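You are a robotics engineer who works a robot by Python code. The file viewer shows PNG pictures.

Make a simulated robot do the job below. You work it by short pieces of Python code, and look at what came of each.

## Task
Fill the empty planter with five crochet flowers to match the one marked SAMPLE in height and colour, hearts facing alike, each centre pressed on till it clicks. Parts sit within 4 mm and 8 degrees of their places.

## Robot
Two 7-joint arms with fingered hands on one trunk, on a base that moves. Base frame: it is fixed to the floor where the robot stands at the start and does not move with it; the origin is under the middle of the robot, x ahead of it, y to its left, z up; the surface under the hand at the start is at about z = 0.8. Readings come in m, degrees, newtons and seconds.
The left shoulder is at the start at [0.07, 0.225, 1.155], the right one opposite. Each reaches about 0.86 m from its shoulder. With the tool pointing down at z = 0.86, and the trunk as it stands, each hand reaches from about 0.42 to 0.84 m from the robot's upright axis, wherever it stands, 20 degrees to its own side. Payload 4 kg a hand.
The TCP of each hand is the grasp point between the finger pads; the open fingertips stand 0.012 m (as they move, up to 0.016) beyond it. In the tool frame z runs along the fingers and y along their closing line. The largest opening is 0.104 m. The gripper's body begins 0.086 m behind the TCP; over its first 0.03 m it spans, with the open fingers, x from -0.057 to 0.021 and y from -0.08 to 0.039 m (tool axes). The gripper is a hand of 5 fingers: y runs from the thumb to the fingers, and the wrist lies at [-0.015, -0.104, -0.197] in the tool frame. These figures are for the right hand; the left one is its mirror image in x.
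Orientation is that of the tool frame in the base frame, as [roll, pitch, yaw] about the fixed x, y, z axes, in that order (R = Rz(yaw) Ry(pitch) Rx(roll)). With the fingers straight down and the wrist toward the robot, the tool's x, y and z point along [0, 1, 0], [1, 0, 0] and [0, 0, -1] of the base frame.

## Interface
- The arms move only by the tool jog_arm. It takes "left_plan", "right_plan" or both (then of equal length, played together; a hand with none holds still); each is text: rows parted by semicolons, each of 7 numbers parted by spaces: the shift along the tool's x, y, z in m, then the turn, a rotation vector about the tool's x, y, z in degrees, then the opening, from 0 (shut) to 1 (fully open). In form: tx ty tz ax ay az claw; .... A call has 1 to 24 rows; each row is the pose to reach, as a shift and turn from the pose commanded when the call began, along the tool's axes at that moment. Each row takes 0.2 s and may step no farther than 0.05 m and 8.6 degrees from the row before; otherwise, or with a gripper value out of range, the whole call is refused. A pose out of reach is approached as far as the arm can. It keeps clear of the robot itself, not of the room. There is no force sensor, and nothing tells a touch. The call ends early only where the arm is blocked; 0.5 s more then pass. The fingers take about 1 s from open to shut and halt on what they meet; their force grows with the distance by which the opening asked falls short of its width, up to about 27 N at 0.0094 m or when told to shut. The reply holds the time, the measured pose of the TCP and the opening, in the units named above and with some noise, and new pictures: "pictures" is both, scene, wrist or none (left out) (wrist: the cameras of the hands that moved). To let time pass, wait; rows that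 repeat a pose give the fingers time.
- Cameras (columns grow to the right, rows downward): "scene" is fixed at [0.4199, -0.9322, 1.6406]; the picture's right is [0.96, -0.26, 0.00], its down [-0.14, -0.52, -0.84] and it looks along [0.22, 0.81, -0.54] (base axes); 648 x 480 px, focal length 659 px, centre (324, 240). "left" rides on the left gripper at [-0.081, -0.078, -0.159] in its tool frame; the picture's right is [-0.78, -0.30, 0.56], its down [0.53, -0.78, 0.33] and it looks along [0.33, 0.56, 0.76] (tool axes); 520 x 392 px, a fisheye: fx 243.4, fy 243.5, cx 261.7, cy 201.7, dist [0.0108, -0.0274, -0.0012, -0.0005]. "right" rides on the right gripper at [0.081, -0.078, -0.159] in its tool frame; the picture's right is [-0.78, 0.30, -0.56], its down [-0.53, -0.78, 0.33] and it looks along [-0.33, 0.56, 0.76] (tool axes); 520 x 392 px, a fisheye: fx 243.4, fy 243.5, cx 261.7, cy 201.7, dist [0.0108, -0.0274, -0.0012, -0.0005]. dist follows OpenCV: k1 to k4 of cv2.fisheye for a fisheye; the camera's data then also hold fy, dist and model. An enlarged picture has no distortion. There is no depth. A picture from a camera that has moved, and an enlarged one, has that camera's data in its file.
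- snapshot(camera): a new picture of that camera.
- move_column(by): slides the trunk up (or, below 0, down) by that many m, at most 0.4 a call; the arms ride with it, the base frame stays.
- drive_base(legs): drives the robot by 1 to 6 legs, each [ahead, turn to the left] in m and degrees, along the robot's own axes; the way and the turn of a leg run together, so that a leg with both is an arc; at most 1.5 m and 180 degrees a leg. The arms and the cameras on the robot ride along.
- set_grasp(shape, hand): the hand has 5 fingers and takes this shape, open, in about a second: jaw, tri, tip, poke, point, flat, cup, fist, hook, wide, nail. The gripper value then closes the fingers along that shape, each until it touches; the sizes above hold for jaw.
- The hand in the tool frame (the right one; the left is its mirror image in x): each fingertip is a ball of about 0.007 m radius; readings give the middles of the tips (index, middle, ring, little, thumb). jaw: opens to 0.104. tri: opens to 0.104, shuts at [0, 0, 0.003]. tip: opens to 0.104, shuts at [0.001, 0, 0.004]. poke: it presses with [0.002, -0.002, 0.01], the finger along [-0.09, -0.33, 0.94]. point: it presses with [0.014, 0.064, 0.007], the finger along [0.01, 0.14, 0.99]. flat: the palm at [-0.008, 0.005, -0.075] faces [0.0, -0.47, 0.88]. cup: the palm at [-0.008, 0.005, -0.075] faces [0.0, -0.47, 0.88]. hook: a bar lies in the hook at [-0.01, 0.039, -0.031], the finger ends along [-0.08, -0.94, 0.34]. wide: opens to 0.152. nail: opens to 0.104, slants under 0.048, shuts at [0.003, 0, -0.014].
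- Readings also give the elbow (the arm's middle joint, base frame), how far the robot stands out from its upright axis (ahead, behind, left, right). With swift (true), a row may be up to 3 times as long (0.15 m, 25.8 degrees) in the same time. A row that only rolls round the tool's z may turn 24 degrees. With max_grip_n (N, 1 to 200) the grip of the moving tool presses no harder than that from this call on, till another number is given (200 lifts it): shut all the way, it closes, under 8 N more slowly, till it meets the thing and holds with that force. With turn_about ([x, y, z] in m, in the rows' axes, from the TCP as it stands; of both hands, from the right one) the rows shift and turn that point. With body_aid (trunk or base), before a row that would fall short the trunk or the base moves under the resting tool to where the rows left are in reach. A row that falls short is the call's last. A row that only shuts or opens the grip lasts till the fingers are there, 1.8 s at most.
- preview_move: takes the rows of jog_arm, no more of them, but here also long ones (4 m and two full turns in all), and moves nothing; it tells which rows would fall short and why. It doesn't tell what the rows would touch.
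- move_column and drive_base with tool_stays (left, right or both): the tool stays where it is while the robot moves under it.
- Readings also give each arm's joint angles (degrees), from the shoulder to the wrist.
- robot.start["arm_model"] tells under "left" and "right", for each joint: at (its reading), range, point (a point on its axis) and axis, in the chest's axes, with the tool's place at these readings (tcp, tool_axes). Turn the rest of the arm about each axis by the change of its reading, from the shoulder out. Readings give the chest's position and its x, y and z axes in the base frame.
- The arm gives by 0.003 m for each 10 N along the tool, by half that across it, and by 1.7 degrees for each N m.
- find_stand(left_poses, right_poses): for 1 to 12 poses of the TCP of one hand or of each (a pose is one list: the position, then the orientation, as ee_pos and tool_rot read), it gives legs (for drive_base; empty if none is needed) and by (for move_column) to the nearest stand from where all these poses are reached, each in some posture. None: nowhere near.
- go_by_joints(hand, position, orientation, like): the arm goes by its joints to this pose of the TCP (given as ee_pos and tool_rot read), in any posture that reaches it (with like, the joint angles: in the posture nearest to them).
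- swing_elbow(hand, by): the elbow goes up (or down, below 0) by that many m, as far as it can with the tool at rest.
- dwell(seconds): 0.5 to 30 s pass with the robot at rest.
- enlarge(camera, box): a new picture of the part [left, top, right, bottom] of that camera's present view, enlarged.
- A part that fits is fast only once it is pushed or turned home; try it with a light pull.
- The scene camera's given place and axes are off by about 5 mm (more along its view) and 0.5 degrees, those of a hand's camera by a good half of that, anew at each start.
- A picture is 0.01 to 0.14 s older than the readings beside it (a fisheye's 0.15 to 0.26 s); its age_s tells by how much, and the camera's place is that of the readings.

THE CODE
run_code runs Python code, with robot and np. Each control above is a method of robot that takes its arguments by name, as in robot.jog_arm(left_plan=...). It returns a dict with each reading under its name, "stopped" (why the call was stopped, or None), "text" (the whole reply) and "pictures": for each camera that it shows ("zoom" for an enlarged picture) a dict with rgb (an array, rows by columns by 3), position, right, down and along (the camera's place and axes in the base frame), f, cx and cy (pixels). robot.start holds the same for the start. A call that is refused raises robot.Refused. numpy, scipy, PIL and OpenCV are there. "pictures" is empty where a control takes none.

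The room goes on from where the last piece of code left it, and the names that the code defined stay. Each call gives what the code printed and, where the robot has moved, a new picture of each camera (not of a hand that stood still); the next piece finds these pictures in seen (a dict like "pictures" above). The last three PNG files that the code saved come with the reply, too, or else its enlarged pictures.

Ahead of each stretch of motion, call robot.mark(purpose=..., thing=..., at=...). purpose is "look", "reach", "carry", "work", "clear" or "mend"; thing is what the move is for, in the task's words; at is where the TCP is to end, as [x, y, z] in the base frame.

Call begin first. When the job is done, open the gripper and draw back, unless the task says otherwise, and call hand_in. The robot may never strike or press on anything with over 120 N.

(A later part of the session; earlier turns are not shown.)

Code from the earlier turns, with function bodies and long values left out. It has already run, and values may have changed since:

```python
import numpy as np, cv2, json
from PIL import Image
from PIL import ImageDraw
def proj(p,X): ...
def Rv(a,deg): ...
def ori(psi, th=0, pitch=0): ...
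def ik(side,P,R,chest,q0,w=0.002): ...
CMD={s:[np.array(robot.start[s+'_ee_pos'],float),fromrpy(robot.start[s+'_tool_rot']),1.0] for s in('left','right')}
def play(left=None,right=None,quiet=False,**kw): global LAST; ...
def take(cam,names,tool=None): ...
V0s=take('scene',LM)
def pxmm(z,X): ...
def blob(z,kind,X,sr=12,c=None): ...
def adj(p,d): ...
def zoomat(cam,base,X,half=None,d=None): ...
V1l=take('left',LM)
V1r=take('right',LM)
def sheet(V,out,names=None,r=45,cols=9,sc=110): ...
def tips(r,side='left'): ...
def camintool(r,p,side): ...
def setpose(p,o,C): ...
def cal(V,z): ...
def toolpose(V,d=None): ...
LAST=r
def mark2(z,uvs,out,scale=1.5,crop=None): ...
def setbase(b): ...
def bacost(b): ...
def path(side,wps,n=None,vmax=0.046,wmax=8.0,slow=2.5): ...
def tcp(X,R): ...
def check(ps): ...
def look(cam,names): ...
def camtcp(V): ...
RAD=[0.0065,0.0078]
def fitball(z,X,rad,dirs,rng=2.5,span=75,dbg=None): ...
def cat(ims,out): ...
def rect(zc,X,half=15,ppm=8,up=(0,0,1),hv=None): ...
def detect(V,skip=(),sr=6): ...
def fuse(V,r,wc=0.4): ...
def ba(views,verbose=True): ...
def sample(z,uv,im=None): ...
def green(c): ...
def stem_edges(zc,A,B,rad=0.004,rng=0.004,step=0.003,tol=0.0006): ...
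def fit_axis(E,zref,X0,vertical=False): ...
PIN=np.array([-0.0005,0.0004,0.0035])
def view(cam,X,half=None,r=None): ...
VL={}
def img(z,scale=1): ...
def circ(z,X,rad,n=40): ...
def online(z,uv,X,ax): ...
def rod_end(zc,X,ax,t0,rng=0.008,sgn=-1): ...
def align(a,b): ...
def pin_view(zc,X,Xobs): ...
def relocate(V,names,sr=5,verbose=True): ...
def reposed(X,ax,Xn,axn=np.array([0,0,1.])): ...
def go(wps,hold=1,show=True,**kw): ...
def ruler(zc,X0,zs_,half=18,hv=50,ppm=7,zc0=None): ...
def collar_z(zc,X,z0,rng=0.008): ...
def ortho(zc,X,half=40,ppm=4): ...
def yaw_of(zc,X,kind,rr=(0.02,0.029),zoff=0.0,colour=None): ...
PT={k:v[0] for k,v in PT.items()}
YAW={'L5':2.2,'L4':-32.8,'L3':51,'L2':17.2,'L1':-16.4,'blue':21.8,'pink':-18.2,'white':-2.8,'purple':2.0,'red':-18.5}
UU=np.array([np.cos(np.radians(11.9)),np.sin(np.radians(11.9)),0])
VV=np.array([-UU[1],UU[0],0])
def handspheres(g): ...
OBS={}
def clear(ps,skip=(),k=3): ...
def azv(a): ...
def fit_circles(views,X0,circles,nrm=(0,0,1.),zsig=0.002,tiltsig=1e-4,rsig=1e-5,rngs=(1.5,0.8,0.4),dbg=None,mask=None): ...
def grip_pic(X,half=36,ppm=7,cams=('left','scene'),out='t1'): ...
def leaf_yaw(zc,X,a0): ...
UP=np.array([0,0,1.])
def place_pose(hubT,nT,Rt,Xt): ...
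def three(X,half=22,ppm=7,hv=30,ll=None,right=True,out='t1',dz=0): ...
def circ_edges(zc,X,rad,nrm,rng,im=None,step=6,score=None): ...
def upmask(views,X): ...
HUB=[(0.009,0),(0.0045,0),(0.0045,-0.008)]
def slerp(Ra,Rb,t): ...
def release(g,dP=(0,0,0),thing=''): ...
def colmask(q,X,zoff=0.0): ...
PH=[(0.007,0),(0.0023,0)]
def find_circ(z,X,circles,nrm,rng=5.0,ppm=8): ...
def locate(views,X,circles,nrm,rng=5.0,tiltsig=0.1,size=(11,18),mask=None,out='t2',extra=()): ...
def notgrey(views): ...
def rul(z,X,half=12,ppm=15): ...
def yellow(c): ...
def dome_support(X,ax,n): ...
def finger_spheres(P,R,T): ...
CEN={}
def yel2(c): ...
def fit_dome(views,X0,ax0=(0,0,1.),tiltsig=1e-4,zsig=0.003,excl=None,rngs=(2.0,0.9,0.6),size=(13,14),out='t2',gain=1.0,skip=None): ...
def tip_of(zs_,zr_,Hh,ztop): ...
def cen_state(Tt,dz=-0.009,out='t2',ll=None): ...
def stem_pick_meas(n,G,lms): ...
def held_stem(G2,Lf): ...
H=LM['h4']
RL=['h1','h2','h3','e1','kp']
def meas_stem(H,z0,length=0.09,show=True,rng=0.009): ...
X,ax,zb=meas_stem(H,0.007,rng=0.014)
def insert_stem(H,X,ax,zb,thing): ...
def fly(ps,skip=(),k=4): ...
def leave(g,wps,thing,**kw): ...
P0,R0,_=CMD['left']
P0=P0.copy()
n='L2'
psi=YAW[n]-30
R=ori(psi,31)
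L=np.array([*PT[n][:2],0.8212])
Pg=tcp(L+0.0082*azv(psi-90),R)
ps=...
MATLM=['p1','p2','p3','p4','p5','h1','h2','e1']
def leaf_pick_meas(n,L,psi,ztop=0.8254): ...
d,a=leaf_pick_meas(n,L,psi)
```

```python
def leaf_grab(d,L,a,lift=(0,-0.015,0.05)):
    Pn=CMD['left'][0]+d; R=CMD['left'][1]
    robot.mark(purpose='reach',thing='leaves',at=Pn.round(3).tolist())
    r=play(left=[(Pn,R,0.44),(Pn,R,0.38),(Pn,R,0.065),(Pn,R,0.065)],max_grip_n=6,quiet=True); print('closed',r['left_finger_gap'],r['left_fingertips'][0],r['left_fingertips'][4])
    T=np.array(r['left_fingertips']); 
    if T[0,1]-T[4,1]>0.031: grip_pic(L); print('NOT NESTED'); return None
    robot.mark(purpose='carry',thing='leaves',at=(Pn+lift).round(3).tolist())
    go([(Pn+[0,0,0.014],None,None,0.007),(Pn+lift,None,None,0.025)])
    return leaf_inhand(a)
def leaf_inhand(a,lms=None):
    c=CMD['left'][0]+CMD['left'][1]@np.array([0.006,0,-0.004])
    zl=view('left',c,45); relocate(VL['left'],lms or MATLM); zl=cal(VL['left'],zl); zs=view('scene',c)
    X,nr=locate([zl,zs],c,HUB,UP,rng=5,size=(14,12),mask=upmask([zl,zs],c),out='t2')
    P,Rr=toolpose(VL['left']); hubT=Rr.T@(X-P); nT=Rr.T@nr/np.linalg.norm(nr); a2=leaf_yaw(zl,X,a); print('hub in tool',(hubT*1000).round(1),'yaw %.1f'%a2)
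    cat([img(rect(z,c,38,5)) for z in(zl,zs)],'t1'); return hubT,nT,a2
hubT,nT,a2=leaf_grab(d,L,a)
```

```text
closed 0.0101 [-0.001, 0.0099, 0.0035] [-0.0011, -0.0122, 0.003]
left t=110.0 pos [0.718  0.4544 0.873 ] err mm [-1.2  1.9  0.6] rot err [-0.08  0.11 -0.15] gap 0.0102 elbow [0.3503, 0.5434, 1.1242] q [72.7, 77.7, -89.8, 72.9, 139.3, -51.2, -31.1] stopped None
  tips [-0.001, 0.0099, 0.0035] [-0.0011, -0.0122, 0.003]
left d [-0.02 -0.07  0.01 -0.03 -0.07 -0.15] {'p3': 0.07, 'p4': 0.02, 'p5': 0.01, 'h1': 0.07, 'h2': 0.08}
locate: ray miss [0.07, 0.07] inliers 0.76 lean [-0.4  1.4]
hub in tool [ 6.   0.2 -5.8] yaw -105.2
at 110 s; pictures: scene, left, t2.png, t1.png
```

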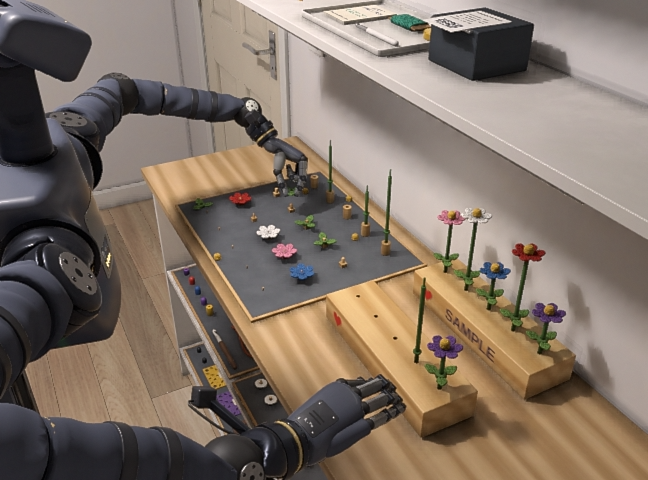

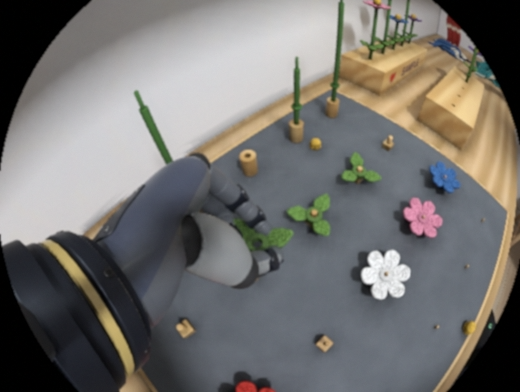

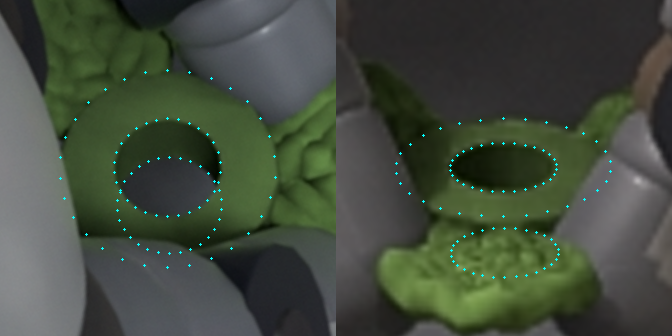

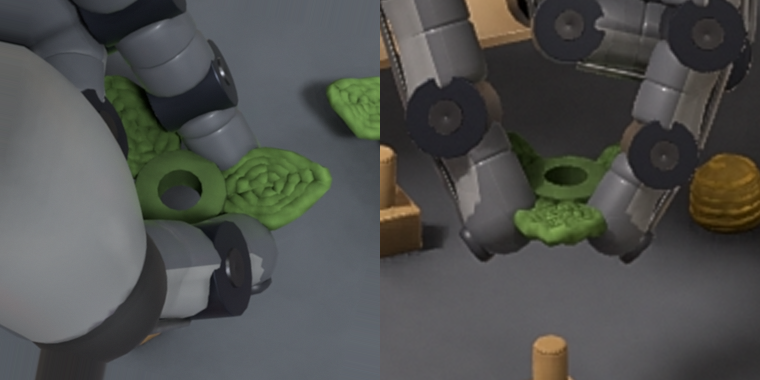

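```python
def stem_top(H,ztop,zlo=0.905):
    """axis of a planted stem from the two fixed cameras -> tip point, axis"""
    zs_=view('scene',np.r_[H[:2],ztop-0.04]); zr_=view('right',np.r_[H[:2],ztop-0.035],34); relocate(VL['right'],RL,verbose=False); zr_=cal(VL['right'],zr_)
    Es=[stem_edges(z,np.r_[H[:2],max(zlo,ztop-0.09)],np.r_[H[:2],ztop-0.02],rng=0.005,step=0.002) for z in(zs_,zr_)]
    Et=[stem_edges(z,np.r_[H[:2],ztop-0.016],np.r_[H[:2],ztop-0.0025],rad=0.002,step=0.001,rng=0.005) for z in(zs_,zr_)]
    X,ax,rms=fit_axis(sum(Es+Et,[]),ztop,H); print('tip-hole mm',((X-H)[:2]*1000).round(2),'lean',np.degrees(ax[:2]).round(2),[len(e) for e in Es+Et],'rms %.2f'%rms); return X,ax
def leaf_carry(hubT,nT,a2,Tt,via):
    R0=CMD['left'][1]; Rt=Rv(UP,(252-a2+180)%360-180)@R0
    Pt,Rt=place_pose(hubT,nT,Rt,Tt+[0,0,0.008+0.003])
    ps=path('left',[(np.array(via),slerp(R0,Rt,0.4),None),(Pt+[-0.015,0.07,0.018],Rt,None),(Pt,Rt,None,0.028)]); 
    robot.mark(purpose='carry',thing='leaves',at=Pt.round(3).tolist()); fly(ps)
def leaf_meas(Tt,hubT,nT,ll):
    zl,zs,zr=three(Tt+[0,0,0.004],dz=-0.012,ll=ll,ppm=6)
    P,Rr=toolpose(VL['left']); c=P+Rr@hubT
    X,nr=locate([zl,zs],c,HUB,Rr@nT,rng=4,size=(14,12),mask=upmask([zl,zs],c),out='t2'); print('hub-tip mm',((X-Tt)*1000).round(2),'in tool',(Rr.T@(X-P)*1000).round(1)); return X,nr
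OBS['L2']=(*OBS['L2'][:2],0.0085,0.8,0.829)
T4,ax4=stem_top(H,1.0375)
leaf_carry(hubT,nT,a2,T4,[0.72,0.27,1.0])
LL=['h1','h2','h3','kv','kr','kb','kw']
X,nr=leaf_meas(T4,hubT,nT,LL); T4b,_=stem_top(H,1.0375)
```

```text
tip-hole mm [-0.01 -0.26] lean [-0.08 -0.12] [36, 31, 13, 14] rms 0.03
19 every row is in reach
clearance mm [('f4', np.float64(3.5), 17), ('shelf', np.float64(28.5), 14), ('s2', np.float64(37.7), 0), ('L3', np.float64(49.9), 0)]
left t=114.2 pos [ 0.7886 -0.1748  1.0498] err mm [-0.2 -0.2  3.3] rot err [-0.16 -0.02  0.01] gap 0.0083 elbow [0.5859, 0.2427, 1.2139] q [100.9, 6.4, -94.6, 75.4, 82.8, -47.0, 70.7] stopped None
left d [ 0.62 -0.32 -2.51  0.04  0.03 -0.04] {'h1': 0.1, 'h2': 0.01, 'h3': 0.11, 'kv': 0.05, 'kr': 0.43, 'kw': 0.94}
locate: ray miss [0.12, 0.12] inliers 0.62 lean [-0.2  2.9]
hub-tip mm [-2.3   0.22 12.92] in tool [ 7.  -0.2 -4.4]
tip-hole mm [-0.09 -0.41] lean [-0.09 -0.13] [36, 31, 8, 14] rms 0.04
at 114 s; pictures: scene, left, t1.png, t2.png
```

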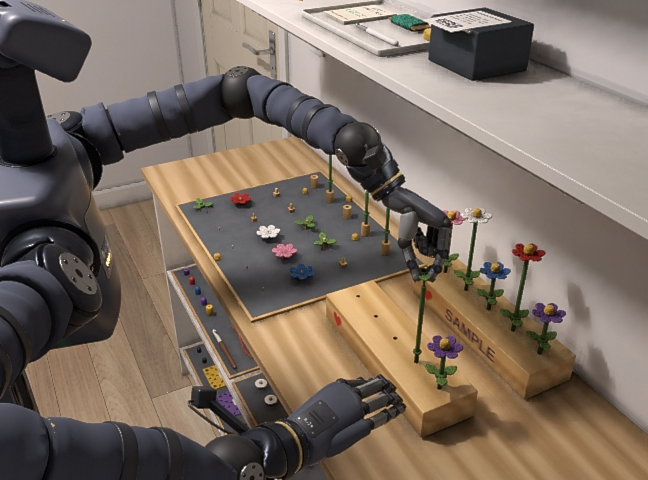

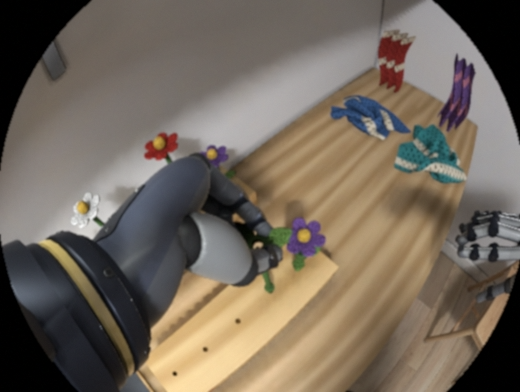

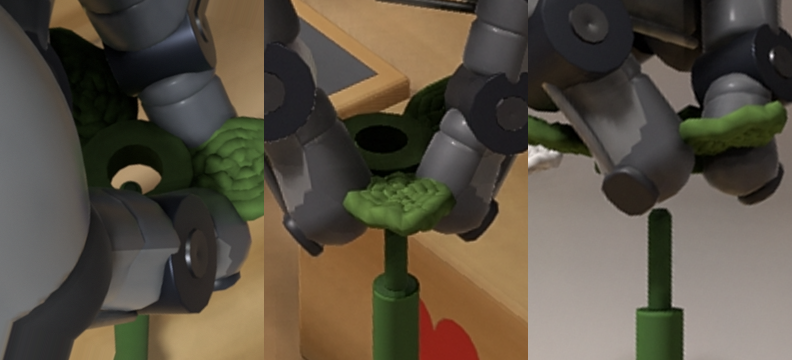

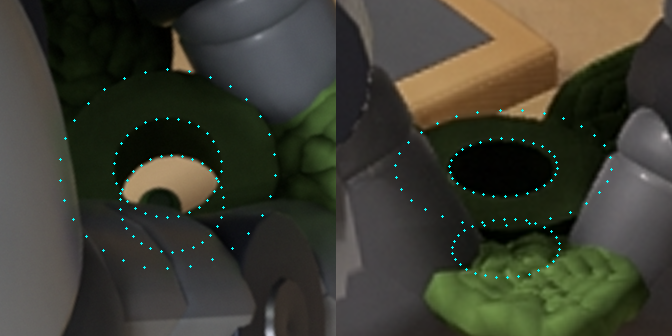

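```python
zl=cal(VL['left'],zoomat('left',VL['left']['base'],T4+[0,0,0.004],34)); q=rect(zl,X,14,12)
print(proj(q,T4-[0,0,0.0017]),proj(q,T4-[0,0,0.06]))
E=stem_edges(zl,T4-[0,0,0.14],T4-[0,0,0.05],rng=0.003,step=0.003); print(len(E),[round(float((e[0]-(T4+ax4*(e[0][2]-T4[2])))@e[1]*1000),2) for e in E][::3])
q=rect(zl,T4-[0,0,0.0017],6,30); mark2(q,circ(q,T4-[0,0,0.0017],0.002,24),'t1',1)
```

```text
[162.3935 211.1447] [163.522  413.3178]
7 [-0.18, -0.15, -0.11]
at 114 s; pictures: t1.png
```

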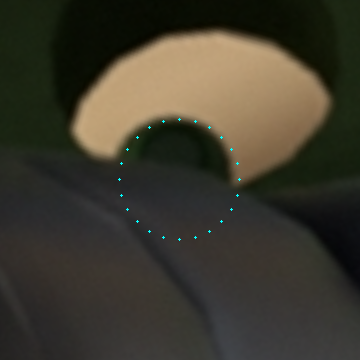

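```python
ax=np.array([nr[0]*0.8,nr[1]*0.8,1]); Pn,Rn=reposed(X,ax,T4+[0,0,0.0105])
robot.mark(purpose='carry',thing='leaves',at=(Pn-[0,0,0.155]).round(3).tolist())
r=go([(Pn,Rn,None,0.003),(Pn-[0,0,0.0185],Rn,None,0.007)],slow=1.5)
X,nr=leaf_meas(T4-[0,0,0.012],hubT,nT,LL); T4b,ax4=stem_top(H,1.0375); print((X-T4b)*1000)
```

```text
left t=115.6 pos [ 0.7897 -0.1738  1.0269] err mm [-1.4  0.8  1.7] rot err [-0.24  0.25  0.19] gap 0.0083 elbow [0.5855, 0.2345, 1.2043] q [99.6, 5.1, -95.7, 73.9, 82.0, -47.8, 69.9] stopped None
  tips [-0.0013, 0.009, 0.0047] [-0.0007, -0.011, 0.0026]
left d [ 0.76 -1.04 -3.05  0.12  0.04  0.03] {'h1': 0.06, 'h2': 0.11, 'h3': 0.05, 'kv': 0.01, 'kr': 0.36, 'kw': 1.02}
locate: ray miss [0.54, 0.54] inliers 0.49 lean [-4.7 -0.1]
hub-tip mm [ 0.02 -0.29  4.03] in tool [ 7.2 -0.4 -3.9]
tip-hole mm [-0.06 -0.37] lean [-0.08 -0.12] [31, 28, 2, 0] rms 0.03
[ 0.0751 -0.173  -7.9708]
at 116 s; pictures: scene, left, t1.png, t2.png
```

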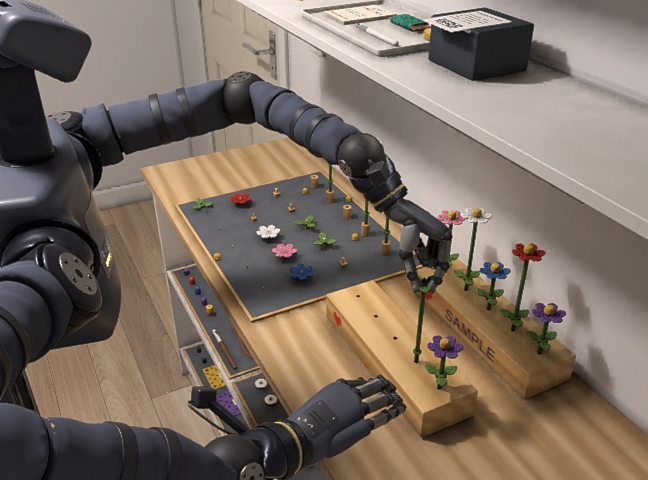

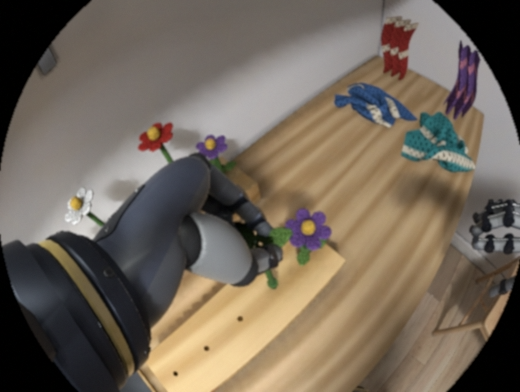

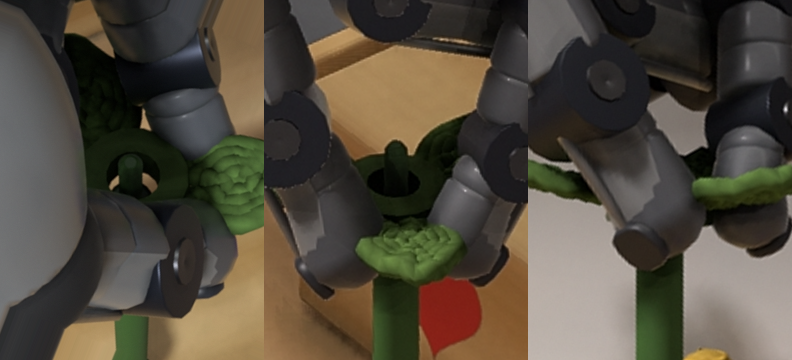

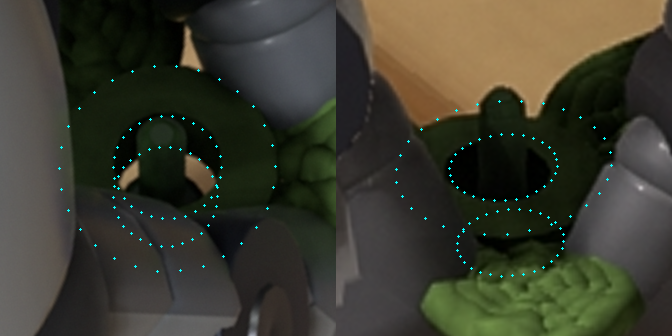

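```python
P0=CMD['left'][0].copy()
r=go([(P0+[0,0.0002,-0.008],None,None,0.005),(P0+[0.0001,0.0004,-0.1355],None,None,0.022)])
zl,zs,zr=three(np.r_[H[:2],0.905],half=26,ppm=5.5,hv=40,ll=['h1','h2','h3','kv'])
```

```text
left t=117.7 pos [ 0.7906 -0.1741  0.8916] err mm [-0.6  0.1  1.9] rot err [0.02 0.46 0.05] gap 0.0084 elbow [0.5936, 0.226, 1.1333] q [88.1, 3.6, -103.3, 72.0, 69.3, -37.2, 76.1] stopped None
  tips [-0.0013, 0.009, 0.0047] [-0.0007, -0.011, 0.0026]
left d [ 0.89 -0.33 -3.58  0.07  0.01 -0.02] {'h2': 0.06, 'h3': 0.07, 'kv': 0.61}
at 118 s; pictures: scene, left, t1.png
```

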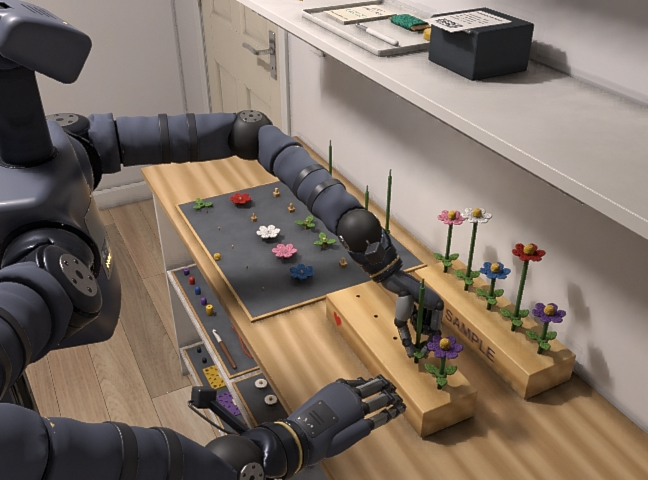

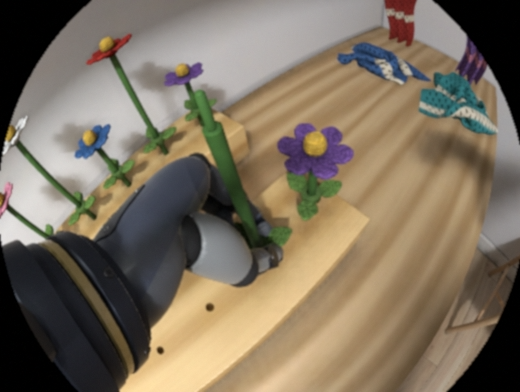

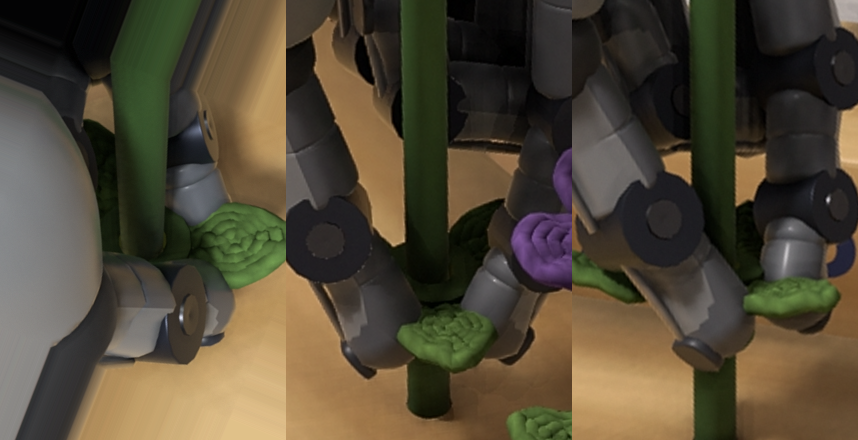

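```python
P0,R0,_=CMD['left']; P0=P0.copy()
leave(0.2,[(P0+[0,0,0.017],R0,0.21,0.012),(P0+0.04*azv(76)+[0,0,0.04],R0,0.26,0.025)],'leaves')
def petal_reach(n,psi,via,th=20):
    R0=CMD['left'][1]; R=ori(psi,th); C=np.array([*PT[n][:2],0.8243]); Pg=tcp(C,R)
    ps=path('left',[(np.array(via),slerp(R0,R,0.6),0.55),(Pg+[0,-0.015,0.08],R,0.7),(Pg+[0,0,0.033],R,0.7,0.03),(Pg,R,0.7,0.02)],vmax=0.049)
    robot.mark(purpose='reach',thing=n+' petals',at=Pg.round(3).tolist()); fly(ps,skip=(n,))
    zl=view('left',C,55); relocate(VL['left'],MATLM); zl=cal(VL['left'],zl); zs=view('scene',C)
    X,nr=locate([zl,zs],np.r_[C[:2],0.8256],PH[:1],UP,rng=3,tiltsig=1e-4,size=(11,14),out='t2')
    P,Rr=toolpose(VL['left']); d=X-[0,0,0.0007]-(P+Rr@PIN)
    print('hub',X,'yaw',yaw_of(zl,X,6,(0.022,0.028)),'shift mm',(d*1000).round(2),'tool-cmd',((P-CMD['left'][0])*1000).round(1))
    T=P+np.array(LAST['left_fingertips'])[[0,4]]@Rr.T; ims=[]
    for z in(zl,zs):
        q=rect(z,C,52,4); ims.append(mark2(q,circ(q,T[0],RAD[0],24)+circ(q,T[1],RAD[1],24),None,1))
    cat(ims,'t1'); return d
d=petal_reach('red',11.5,[0.70,0.15,0.97])
T4,ax4=stem_top(H,1.0375)
def flower_pic(H,ztop,out='t3',ppm=4):
    zs_=np.arange(0.86,ztop+0.006,0.005); hv=(ztop-0.85)*500+8; c=np.r_[H[:2],(ztop+0.855)/2]
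    a=view('scene',c,half=40 if ztop<0.97 else 55); b=view('right',c,36 if ztop<0.97 else 55); relocate(VL['right'],RL,verbose=False); b=cal(VL['right'],b)
    cat([ruler(a,H,zs_,half=40,ppm=ppm,hv=hv),ruler(b,H,zs_,half=40,ppm=ppm,hv=hv)],out)
flower_pic(H,0.92)
```

```text
24 every row is in reach
clearance mm [('L1', np.float64(17.9), 23), ('mat', np.float64(23.1), 23), ('f4', np.float64(35.6), 0), ('peg1', np.float64(37.0), 23)]
left t=125.3 pos [0.6017 0.544  0.83  ] err mm [-0.8  1.3  2.6] rot err [-0.21  0.05 -0.03] gap 0.071 elbow [0.1939, 0.5463, 1.1156] q [109.6, 105.6, -129.2, 95.2, 107.6, -33.4, -5.5] stopped None
left d [ 0.29  0.16 -0.52 -0.03  0.04 -0.02] {'p1': 0.06, 'p2': 0.08, 'p3': 0.03}
locate: ray miss [0.05, 0.05] inliers 0.94 lean [0. 0.]
hub [0.6032 0.541  0.8257] yaw (-18.1, 0.19) shift mm [ 1.18 -0.6  -0.83] tool-cmd [-1.2  0.5  1.5]
tip-hole mm [ 0.07 -0.31] lean [-0.07 -0.14] [36, 31, 13, 14] rms 0.04
at 125 s; pictures: scene, left, t2.png, t1.png, t3.png
```

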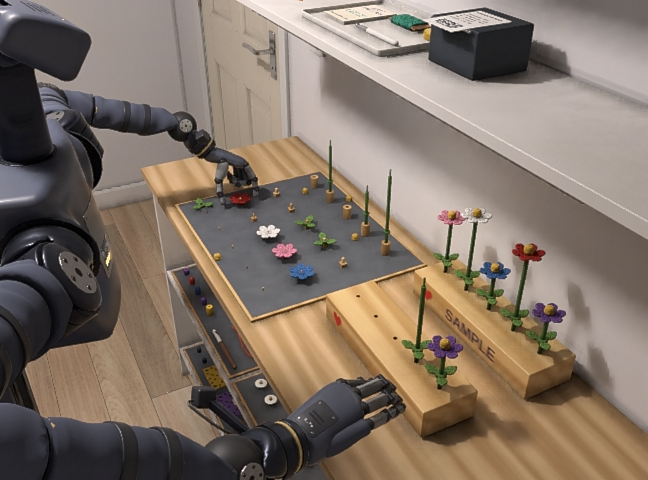

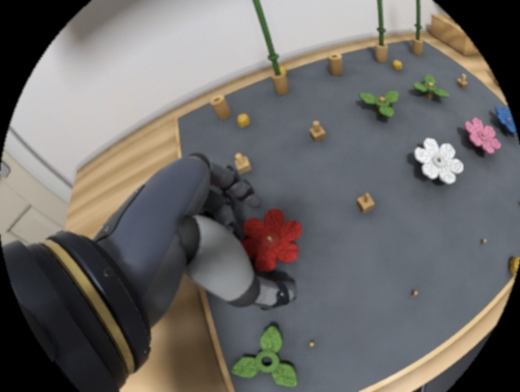

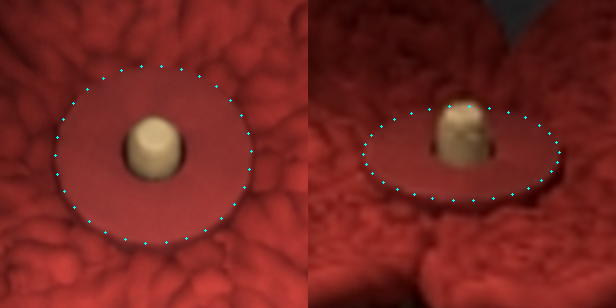

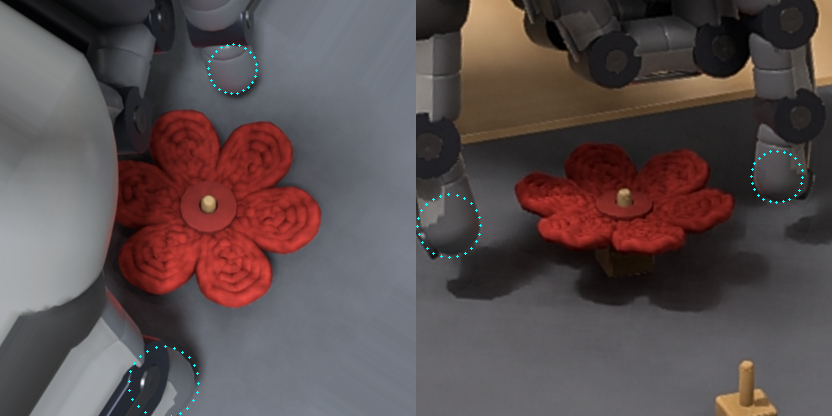

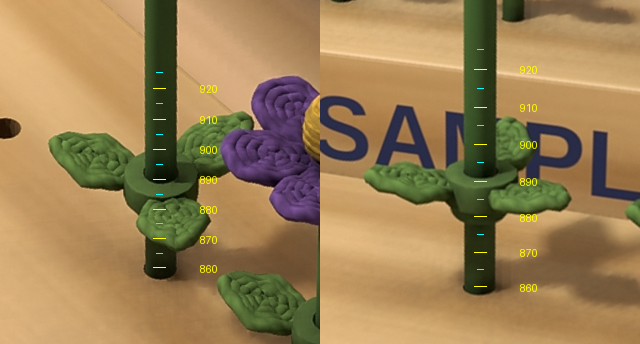

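```python
def petal_grab(n,d,lift=(0.005,-0.015,0.05)):
    Pn=CMD['left'][0]+d; R=CMD['left'][1]
    robot.mark(purpose='reach',thing=n+' petals',at=Pn.round(3).tolist())
    r=play(left=[(Pn,R,0.62),(Pn,R,0.3),(Pn,R,0.3)],max_grip_n=5,quiet=True); print('closed',r['left_finger_gap'],r['left_fingertips'][0],r['left_fingertips'][4])
    T=np.array(r['left_fingertips'])
    if not 0.056<T[0,1]-T[4,1]<0.066: grip_pic(PT[n],half=45,ppm=5); print('ODD GRIP'); return None
    robot.mark(purpose='carry',thing=n+' petals',at=(Pn+lift).round(3).tolist())
    go([(Pn+[0,0,0.013],None,None,0.006),(Pn+lift,None,None,0.025)])
    c=CMD['left'][0]+CMD['left'][1]@np.array([-0.0005,-0.0003,0.0025])
    zl=view('left',c,50); relocate(VL['left'],MATLM); zl=cal(VL['left'],zl); zs=view('scene',c)
    X,nr=locate([zl,zs],c,PH,UP,rng=4,size=(11,14),out='t2')
    P,Rr=toolpose(VL['left']); hubT=Rr.T@(X-P); nT=Rr.T@nr/np.linalg.norm(nr); y=yaw_of(zl,X,6,(0.022,0.028))[0]; print('hub in tool',(hubT*1000).round(1),'yaw',y)
    cat([img(rect(z,c,42,4.5)) for z in(zl,zs)],'t1'); OBS[n]=(*OBS[n][:2],0.0085,0.8,0.829); return hubT,nT,y
hubT,nT,y=petal_grab('red',d)
```

```text
closed 0.0456 [-0.0007, 0.0293, 0.0038] [0.0004, -0.032, 0.0037]
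left t=128.5 pos [0.6071 0.5283 0.8779] err mm [-1.5  1.2  1.3] rot err [-0.21  0.05 -0.03] gap 0.0447 elbow [0.1888, 0.5458, 1.1228] q [106.9, 107.2, -118.5, 101.0, 100.4, -40.2, 4.5] stopped None
  tips [-0.0005, 0.0291, 0.0048] [-0.0003, -0.0327, 0.0027]
left d [ 0.41  0.36  0.65 -0.05 -0.11 -0.04] {'p1': 0.14, 'p2': 0.07, 'p3': 0.05, 'p4': 0.31}
locate: ray miss [0.07, 0.07] inliers 0.88 lean [-1.5 -0.5]
hub in tool [-0.7 -1.   1.7] yaw -19.0
at 129 s; pictures: scene, left, t2.png, t1.png
```

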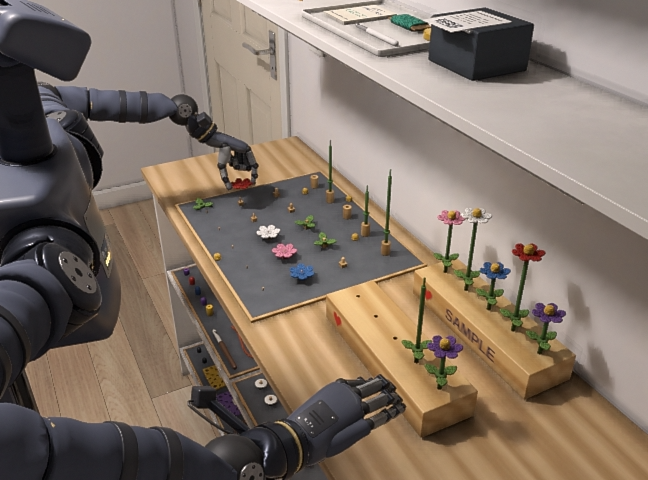

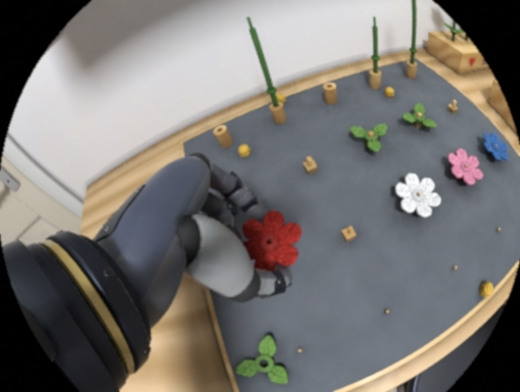

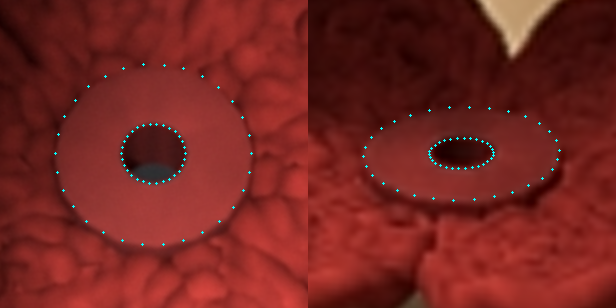

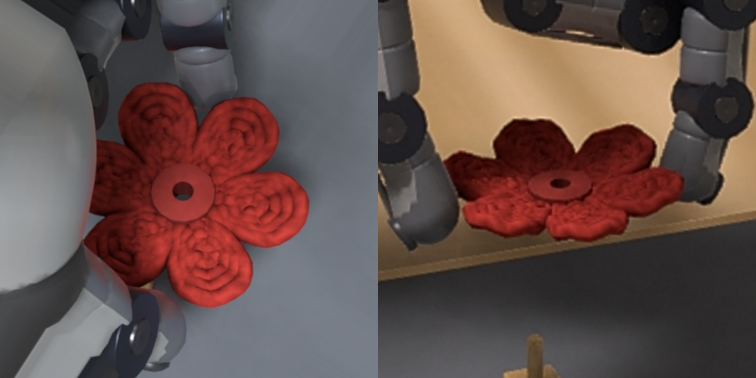

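```python
def petal_carry(n,hubT,nT,y,Tt,via):
    R0=CMD['left'][1]; cur=np.degrees(np.arctan2(R0[1,1],R0[0,1])); Rt=Rv(UP,12-cur+(cur-30-y+30)%60-30+1e-9)@R0
    Pt,Rt=place_pose(hubT,nT,Rt,Tt+[0,0,0.008+0.0035])
    ps=path('left',[(np.array(via),slerp(R0,Rt,0.4),None),(Pt+[-0.015,0.075,0.018],Rt,None),(Pt,Rt,None,0.028)])
    robot.mark(purpose='carry',thing=n+' petals',at=Pt.round(3).tolist()); fly(ps)
def petal_meas(H,Tt,hubT,nT,ll):
    zl,zs,zr=three(Tt+[0,0,0.003],half=30,ppm=5,hv=30,dz=-0.012,ll=ll)
    P,Rr=toolpose(VL['left']); c=P+Rr@hubT
    X,nr=locate([zl,zs],c,PH,Rr@nT,rng=5,size=(11,14),out='t2'); print('hub-tip mm',((X-Tt)*1000).round(2),'in tool',(Rr.T@(X-P)*1000).round(1))
    ims=[Image.open('t2.png').copy()]; q=rect(zr,X-[0,0,0.004],13,12); q['rgb']=np.clip(q['rgb']*1.6,0,255).astype(np.uint8); t=np.radians(np.arange(0,360,15)); N=nr/np.linalg.norm(nr); a=np.cross(N,[1,0,0.]); a/=np.linalg.norm(a); b=np.cross(N,a)
    ims.append(mark2(q,np.vstack([proj(q,X+h*N+r_*(np.outer(np.cos(t),a)+np.outer(np.sin(t),b))) for r_,h in((0.007,0),(0.0023,0),(0.007,-0.008))]+[proj(q,Tt)]),None,1)); cat(ims,'t2')
    return X,nr,(zl,zs,zr)
petal_carry('red',hubT,nT,y,T4,[0.68,0.27,1.01])
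X,nr,vs=petal_meas(H,T4,hubT,nT,LL); T4b,_=stem_top(H,1.0375)
```

```text
20 every row is in reach
clearance mm [('f4', np.float64(12.8), 19), ('red', np.float64(55.5), 0), ('shelf', np.float64(56.9), 15), ('purple', np.float64(68.6), 0)]
left t=132.9 pos [ 0.7918 -0.1653  1.0512] err mm [-0.2  0.1  0.9] rot err [-0.23  0.16 -0.09] gap 0.0445 elbow [0.5796, 0.192, 1.2333] q [104.8, -2.6, -94.6, 73.5, 69.2, -71.9, 101.2] stopped None
left d [ 0.35 -0.14 -2.33  0.03  0.04 -0.01] {'h1': 0.08, 'h2': 0.14, 'kv': 0.59, 'kr': 0.46, 'kw': 1.37}
locate: ray miss [0.04, 0.04] inliers 0.79 lean [-1.3 -1.2]
hub-tip mm [-0.75 -0.27 12.62] in tool [-0.  -0.2  3.1]
tip-hole mm [ 0.11 -0.21] lean [-0.08 -0.13] [36, 31, 9, 14] rms 0.04
at 133 s; pictures: scene, left, t1.png, t2.png
```

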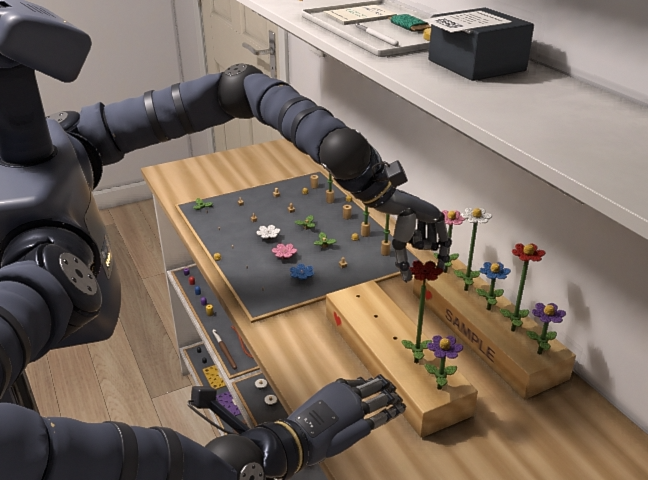

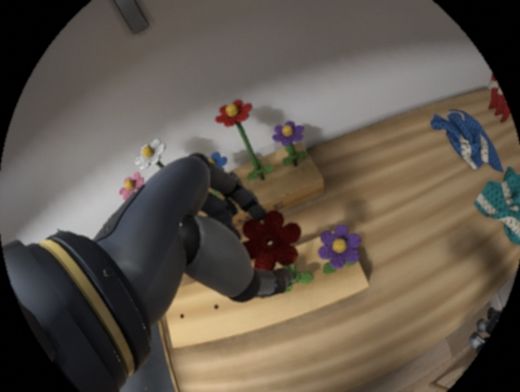

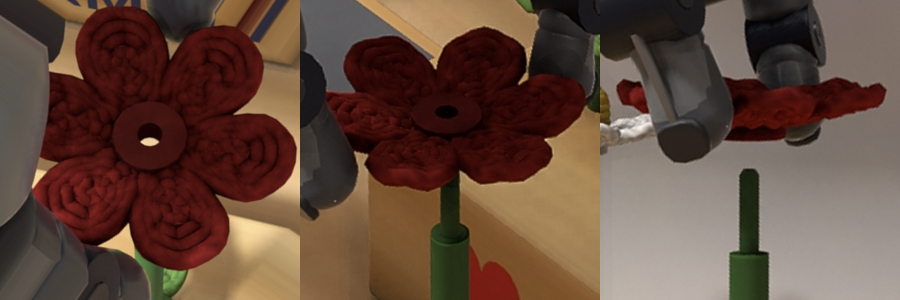

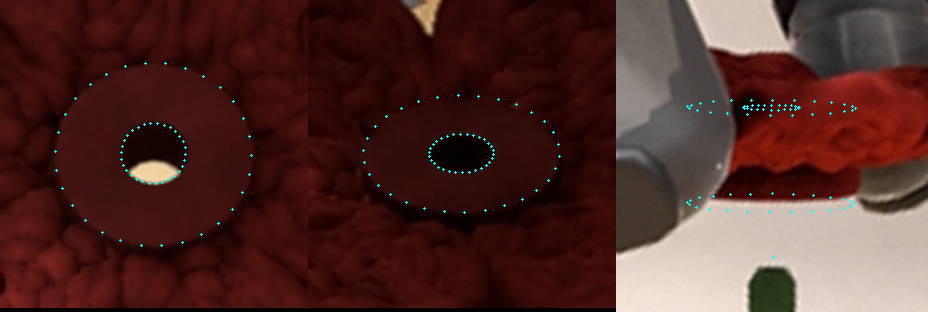

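```python
Pn=CMD['left'][0]+[0.0007,0.0005,0]
robot.mark(purpose='carry',thing='red petals',at=(Pn-[0,0,0.0222]).round(3).tolist())
r=go([(Pn-[0,0,0.003],None,None,0.003),(Pn-[0,0,0.0222],None,None,0.004)])
zl,zs,zr=three(T4+[0,0,-0.009],half=30,ppm=5,hv=28,dz=-0.012)
```

```text
left t=134.7 pos [ 0.7913 -0.1646  1.0304] err mm [-1.4  0.3  2.3] rot err [-0.23  0.16 -0.19] gap 0.0443 elbow [0.5842, 0.1928, 1.2126] q [101.3, -2.2, -93.4, 74.6, 65.2, -72.5, 102.0] stopped None
  tips [-0.0005, 0.0291, 0.0048] [-0.0003, -0.0327, 0.0027]
left d [ 0.35 -0.29 -1.78  0.08  0.01 -0.14] {'h1': 0.04, 'h2': 0.06, 'kv': 0.34, 'kr': 0.74, 'kb': 3.79, 'kw': 0.94}
at 135 s; pictures: scene, left, t1.png
```

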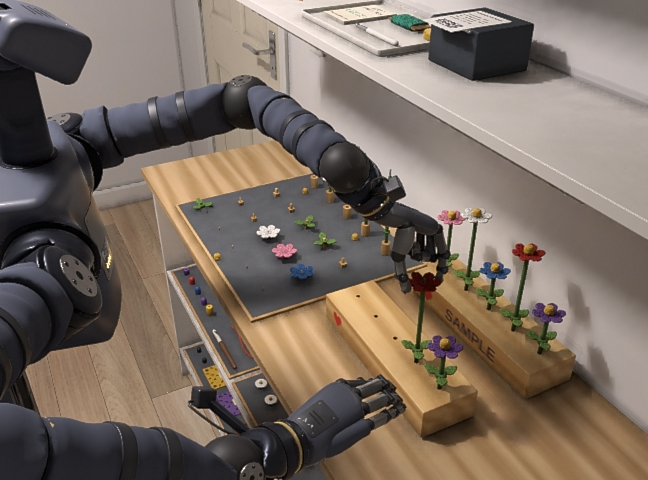

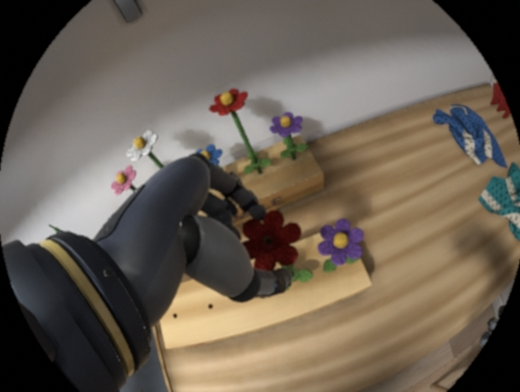

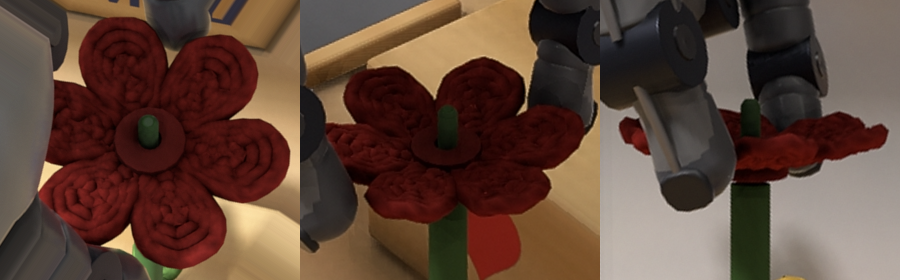

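```python
c=CEN['c5']; ims=[]
for V in(V0s,V1l,V1r):
    z=cal(V,V['z']['c5']); q=rect(z,c-0.012*UU,26,7); im=img(q); d=ImageDraw.Draw(im)
    for du in range(0,30,2):
        for dz,col in((0,(0,255,255)),(0.003,(255,0,255))):
            u,v=proj(q,c-du/1000*UU-0.016*VV+[0,0,dz]); d.ellipse([u-1,v-1,u+1,v+1],fill=col)
        if du%10==0: d.text((u+3,v+3),str(du),fill=(255,255,0))
    ims.append(im)
cat(ims,'t1')
chest=np.array(LAST['chest position']); q0=np.array(LAST['left_joint angles'])
for psi in(-78,-55,-35,0,60,80,100):
    for th in(5,15):
        q,e,el,wr=ik('left',c+[0,0,0.011],ori(psi,th),chest,q0); print(psi,th,q.round(0),round(e,4),el.round(2))
```

```text
-78 5 [ 25.  91. -52. 121. 116. -48. -66.] 0.0 [0.28 0.56 1.15]
-78 15 [  1.  81. -21. 114. 113. -66. -59.] 0.0 [0.28 0.55 1.09]
-55 5 [ 32.  98. -66. 128. 106. -29. -42.] 0.0 [0.25 0.55 1.18]
-55 15 [ 35.  94. -67. 121. 120. -39. -48.] 0.0 [0.27 0.56 1.16]
-35 5 [ 16. 103. -57. 134.  65. -16.  14.] 0.0 [0.26 0.55 1.21]
-35 15 [ 35. 100. -72. 128. 107. -22. -24.] 0.0 [0.25 0.55 1.18]
0 5 [ 37.  99. -80. 144.  15. -41.  84.] 0.0036 [0.25 0.55 1.18]
0 15 [ 28. 103. -74. 141.  10. -26.  95.] 0.0 [0.24 0.55 1.2 ]
60 5 [  66.   69. -104.  144.   31. -105.  142.] 0.0133 [0.39 0.53 1.09]
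60 15 [  62.   73. -105.  144.   19.  -96.  146.] 0.0289 [0.36 0.54 1.09]
80 5 [  64.   64.  -99.  143.   42. -115.  162.] 0.0001 [0.41 0.51 1.08]
80 15 [  56.   65.  -96.  144.   30. -115.  166.] 0.0109 [0.39 0.51 1.06]
100 5 [  61.   64.  -89.  137.   55. -115.  172.] 0.0094 [0.4  0.51 1.07]
100 15 [  43.   68.  -76.  142.   38. -115.  172.] 0.0139 [0.36 0.52 1.05]
at 135 s; pictures: t1.png
```

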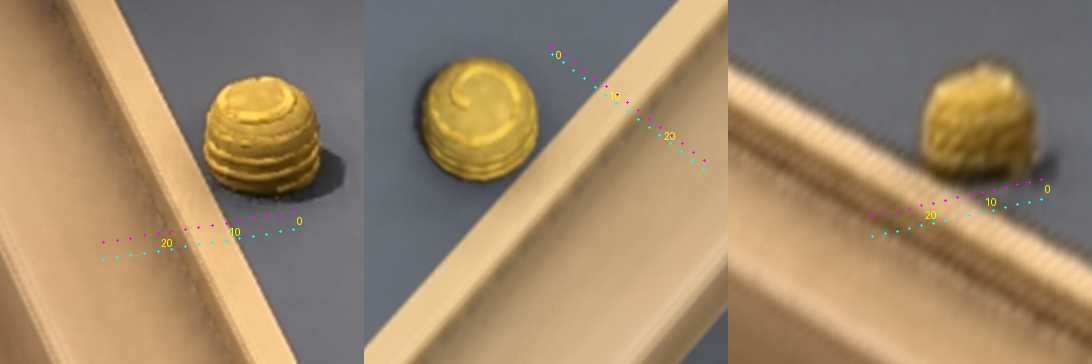

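```python
P0,R0,_=CMD['left']; P0=P0.copy(); OBS['f4']=(H[0],H[1],0.03,0.8,1.032); OBS['f4c']=(H[0],H[1],0.003,0.8,1.038)
leave(0.6,[(P0+[-0.002,0.008,0.024],R0,0.6,0.02)],'red petals')
def cen_reach(n,psi,via,th=15,g=0.33,pitch=0,pre=(0,-0.015,0.08),lms=None):
    R0=CMD['left'][1]; R=ori(psi,th,pitch); C=np.r_[CEN[n][:2],0.8085]; G=C+[0,0,0.009]; Pg=tcp(G,R)
    ps=path('left',[(np.array(v),slerp(R0,R,0.6 if i==0 else 0.9),0.45) for i,v in enumerate(via)]+[(Pg+pre,R,g),(Pg+[0,0,0.035],R,g,0.025),(Pg,R,g,0.014)],vmax=0.049)
    robot.mark(purpose='reach',thing='centre',at=Pg.round(3).tolist()); fly(ps,skip=(n,))
    zl=view('left',G,36); relocate(VL['left'],lms or MATLM); zl=cal(VL['left'],zl); zs=view('scene',G)
    P,Rr=toolpose(VL['left']); ex=finger_spheres(P,Rr,LAST['left_fingertips'])
    res=fit_dome([zl,zs],C,zsig=0.0005,excl=ex,out='t2',size=(12,12)); d=np.r_[res[0][:2],0.8085+0.0075]-(P+Rr@PIN)
    print('centre',res,'moved',((res[0]-C)*1000).round(1),'shift mm',(d*1000).round(2),'tool-cmd',((P-CMD['left'][0])*1000).round(1))
    T=P+np.array(LAST['left_fingertips'])[[0,4]]@Rr.T; ims=[]
    for z in(zl,zs):
        q=rect(z,G,35,6); ims.append(mark2(q,circ(q,T[0],RAD[0],24)+circ(q,T[1],RAD[1],24),None,1))
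    cat(ims,'t1'); return d
d=cen_reach('c5',-38,[[0.66,0.08,1.03]])
T4,ax4=stem_top(H,1.0375); flower_pic(H,1.04,ppm=2.6)
```

```text
22 every row is in reach
clearance mm [('f4', np.float64(12.8), 0), ('mat', np.float64(16.6), 21), ('f4c', np.float64(33.3), 0), ('white', np.float64(38.3), 21)]
left t=141.2 pos [0.5123 0.3129 0.8227] err mm [-1.4  0.4  1.9] rot err [-0.1   0.2  -0.23] gap 0.0348 elbow [0.225, 0.5537, 1.1514] q [80.6, 99.8, -112.0, 126.3, 104.4, -32.2, -25.8] stopped None
left d [ 0.56 -0.25 -1.32  0.04  0.05  0.01] {'p2': 0.16, 'p4': 0.06, 'p5': 0.15, 'h1': 0.05, 'h2': 0.02, 'e1': 0.19}
centre (array([0.5134, 0.3112, 0.8082]), array([-0., -0.,  1.]), [60, 60], 0.62) moved [ 0.2  0.1 -0.3] shift mm [ 1.85 -0.04 -3.7 ] tool-cmd [-1.6  0.1  2.2]
tip-hole mm [ 0.37 -0.16] lean [-0.06 -0.14] [30, 31, 5, 7] rms 0.04
at 141 s; pictures: scene, left, t2.png, t1.png, t3.png
```

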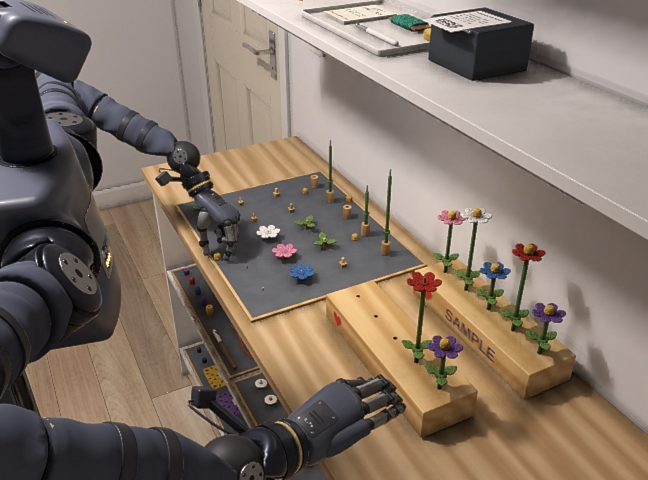

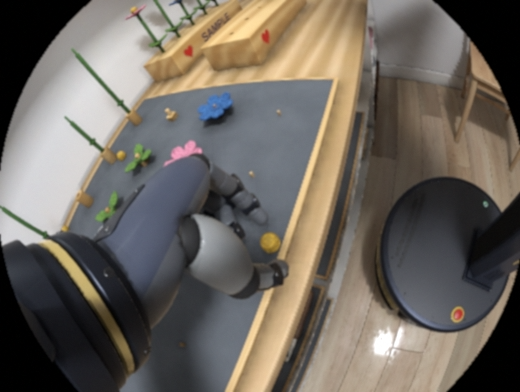

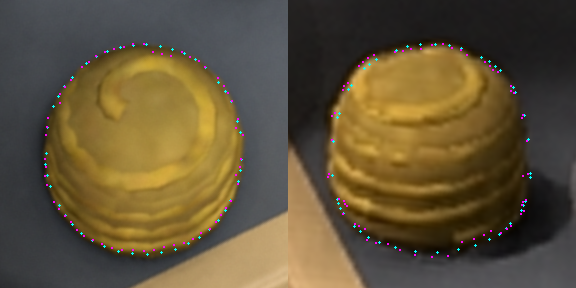

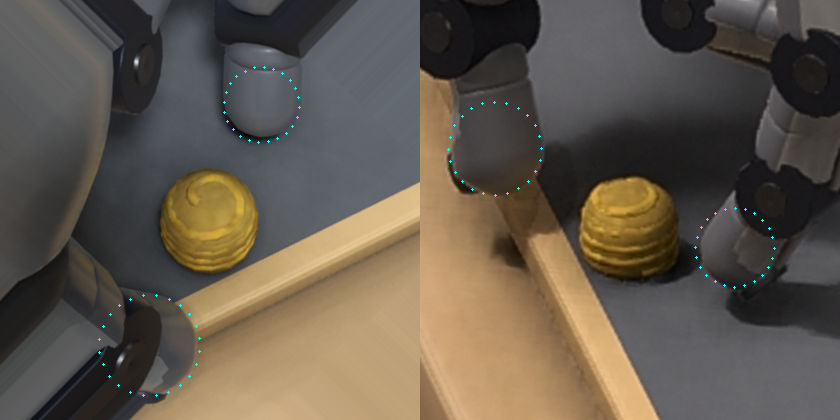

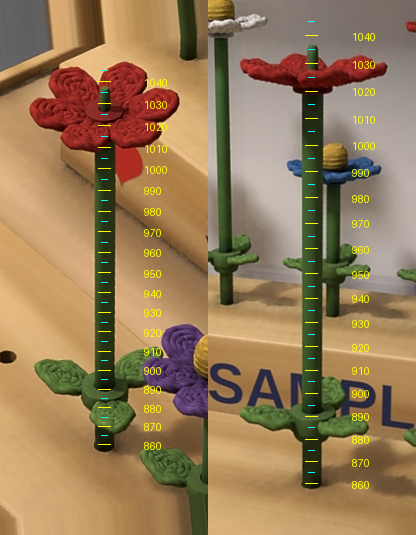

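```python
def cen_grab(n,d,lift=(0.01,-0.01,0.06),lms=None):
    Pn=CMD['left'][0]+d; R=CMD['left'][1]
    robot.mark(purpose='reach',thing='centre',at=Pn.round(3).tolist())
    r=play(left=[(Pn-0.4*d,R,0.3),(Pn,R,0.26),(Pn,R,0.085),(Pn,R,0.085)],max_grip_n=5,quiet=True); print('closed',r['left_finger_gap'],r['left_fingertips'][0],r['left_fingertips'][4])
    T=np.array(r['left_fingertips']); c=Pn+R@PIN
    if not 0.0245<T[0,1]-T[4,1]<0.0315: grip_pic(c,half=25,ppm=9); print('ODD GRIP'); return None
    robot.mark(purpose='carry',thing='centre',at=(Pn+lift).round(3).tolist())
    go([(Pn+[0,0,0.02],None,None,0.015),(Pn+lift,None,None,0.035)])
    c=c+lift; zl=view('left',c,36); relocate(VL['left'],lms or MATLM); zl=cal(VL['left'],zl); zs=view('scene',c)
    P,Rr=toolpose(VL['left']); ex=finger_spheres(P,Rr,LAST['left_fingertips'])
    res=fit_dome([zl,zs],c-[0,0,0.007],zsig=0.003,tiltsig=0.05,excl=ex,out='t2',size=(12,12),rngs=(2.5,1.2,0.6)); hubT=Rr.T@(res[0]-P); nT=Rr.T@res[1]/np.linalg.norm(res[1])
    print('in tool',(hubT*1000).round(1),'lean',np.degrees(res[1][:2]).round(1),res[2:]); cat([img(rect(z,c,24,8)) for z in(zl,zs)],'t1'); OBS.pop(n,None); return hubT,nT
hubT,nT=cen_grab('c5',d+[0,0,0.0004])
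```

```text
closed 0.0161 [-0.001, 0.0134, 0.0033] [0.0002, -0.0146, 0.0025]
left t=144.8 pos [0.5246 0.3026 0.8807] err mm [-0.9  0.1  3.3] rot err [-0.1   0.2  -0.23] gap 0.0171 elbow [0.2191, 0.5496, 1.1541] q [83.4, 101.3, -102.5, 130.2, 104.5, -41.5, -17.3] stopped None
  tips [-0.0011, 0.0124, 0.0035] [-0.0001, -0.0145, 0.002]
left d [ 0.19 -0.25 -0.71 -0.01  0.06  0.  ] {'p2': 0.19, 'p4': 0.07, 'p5': 0.17, 'h1': 0.07, 'h2': 0.03, 'e1': 0.12}
in tool [ 1.8 -0.7 12.4] lean [ 2.5 -0.1] ([30, 33], 0.67)
at 145 s; pictures: scene, left, t2.png, t1.png
```

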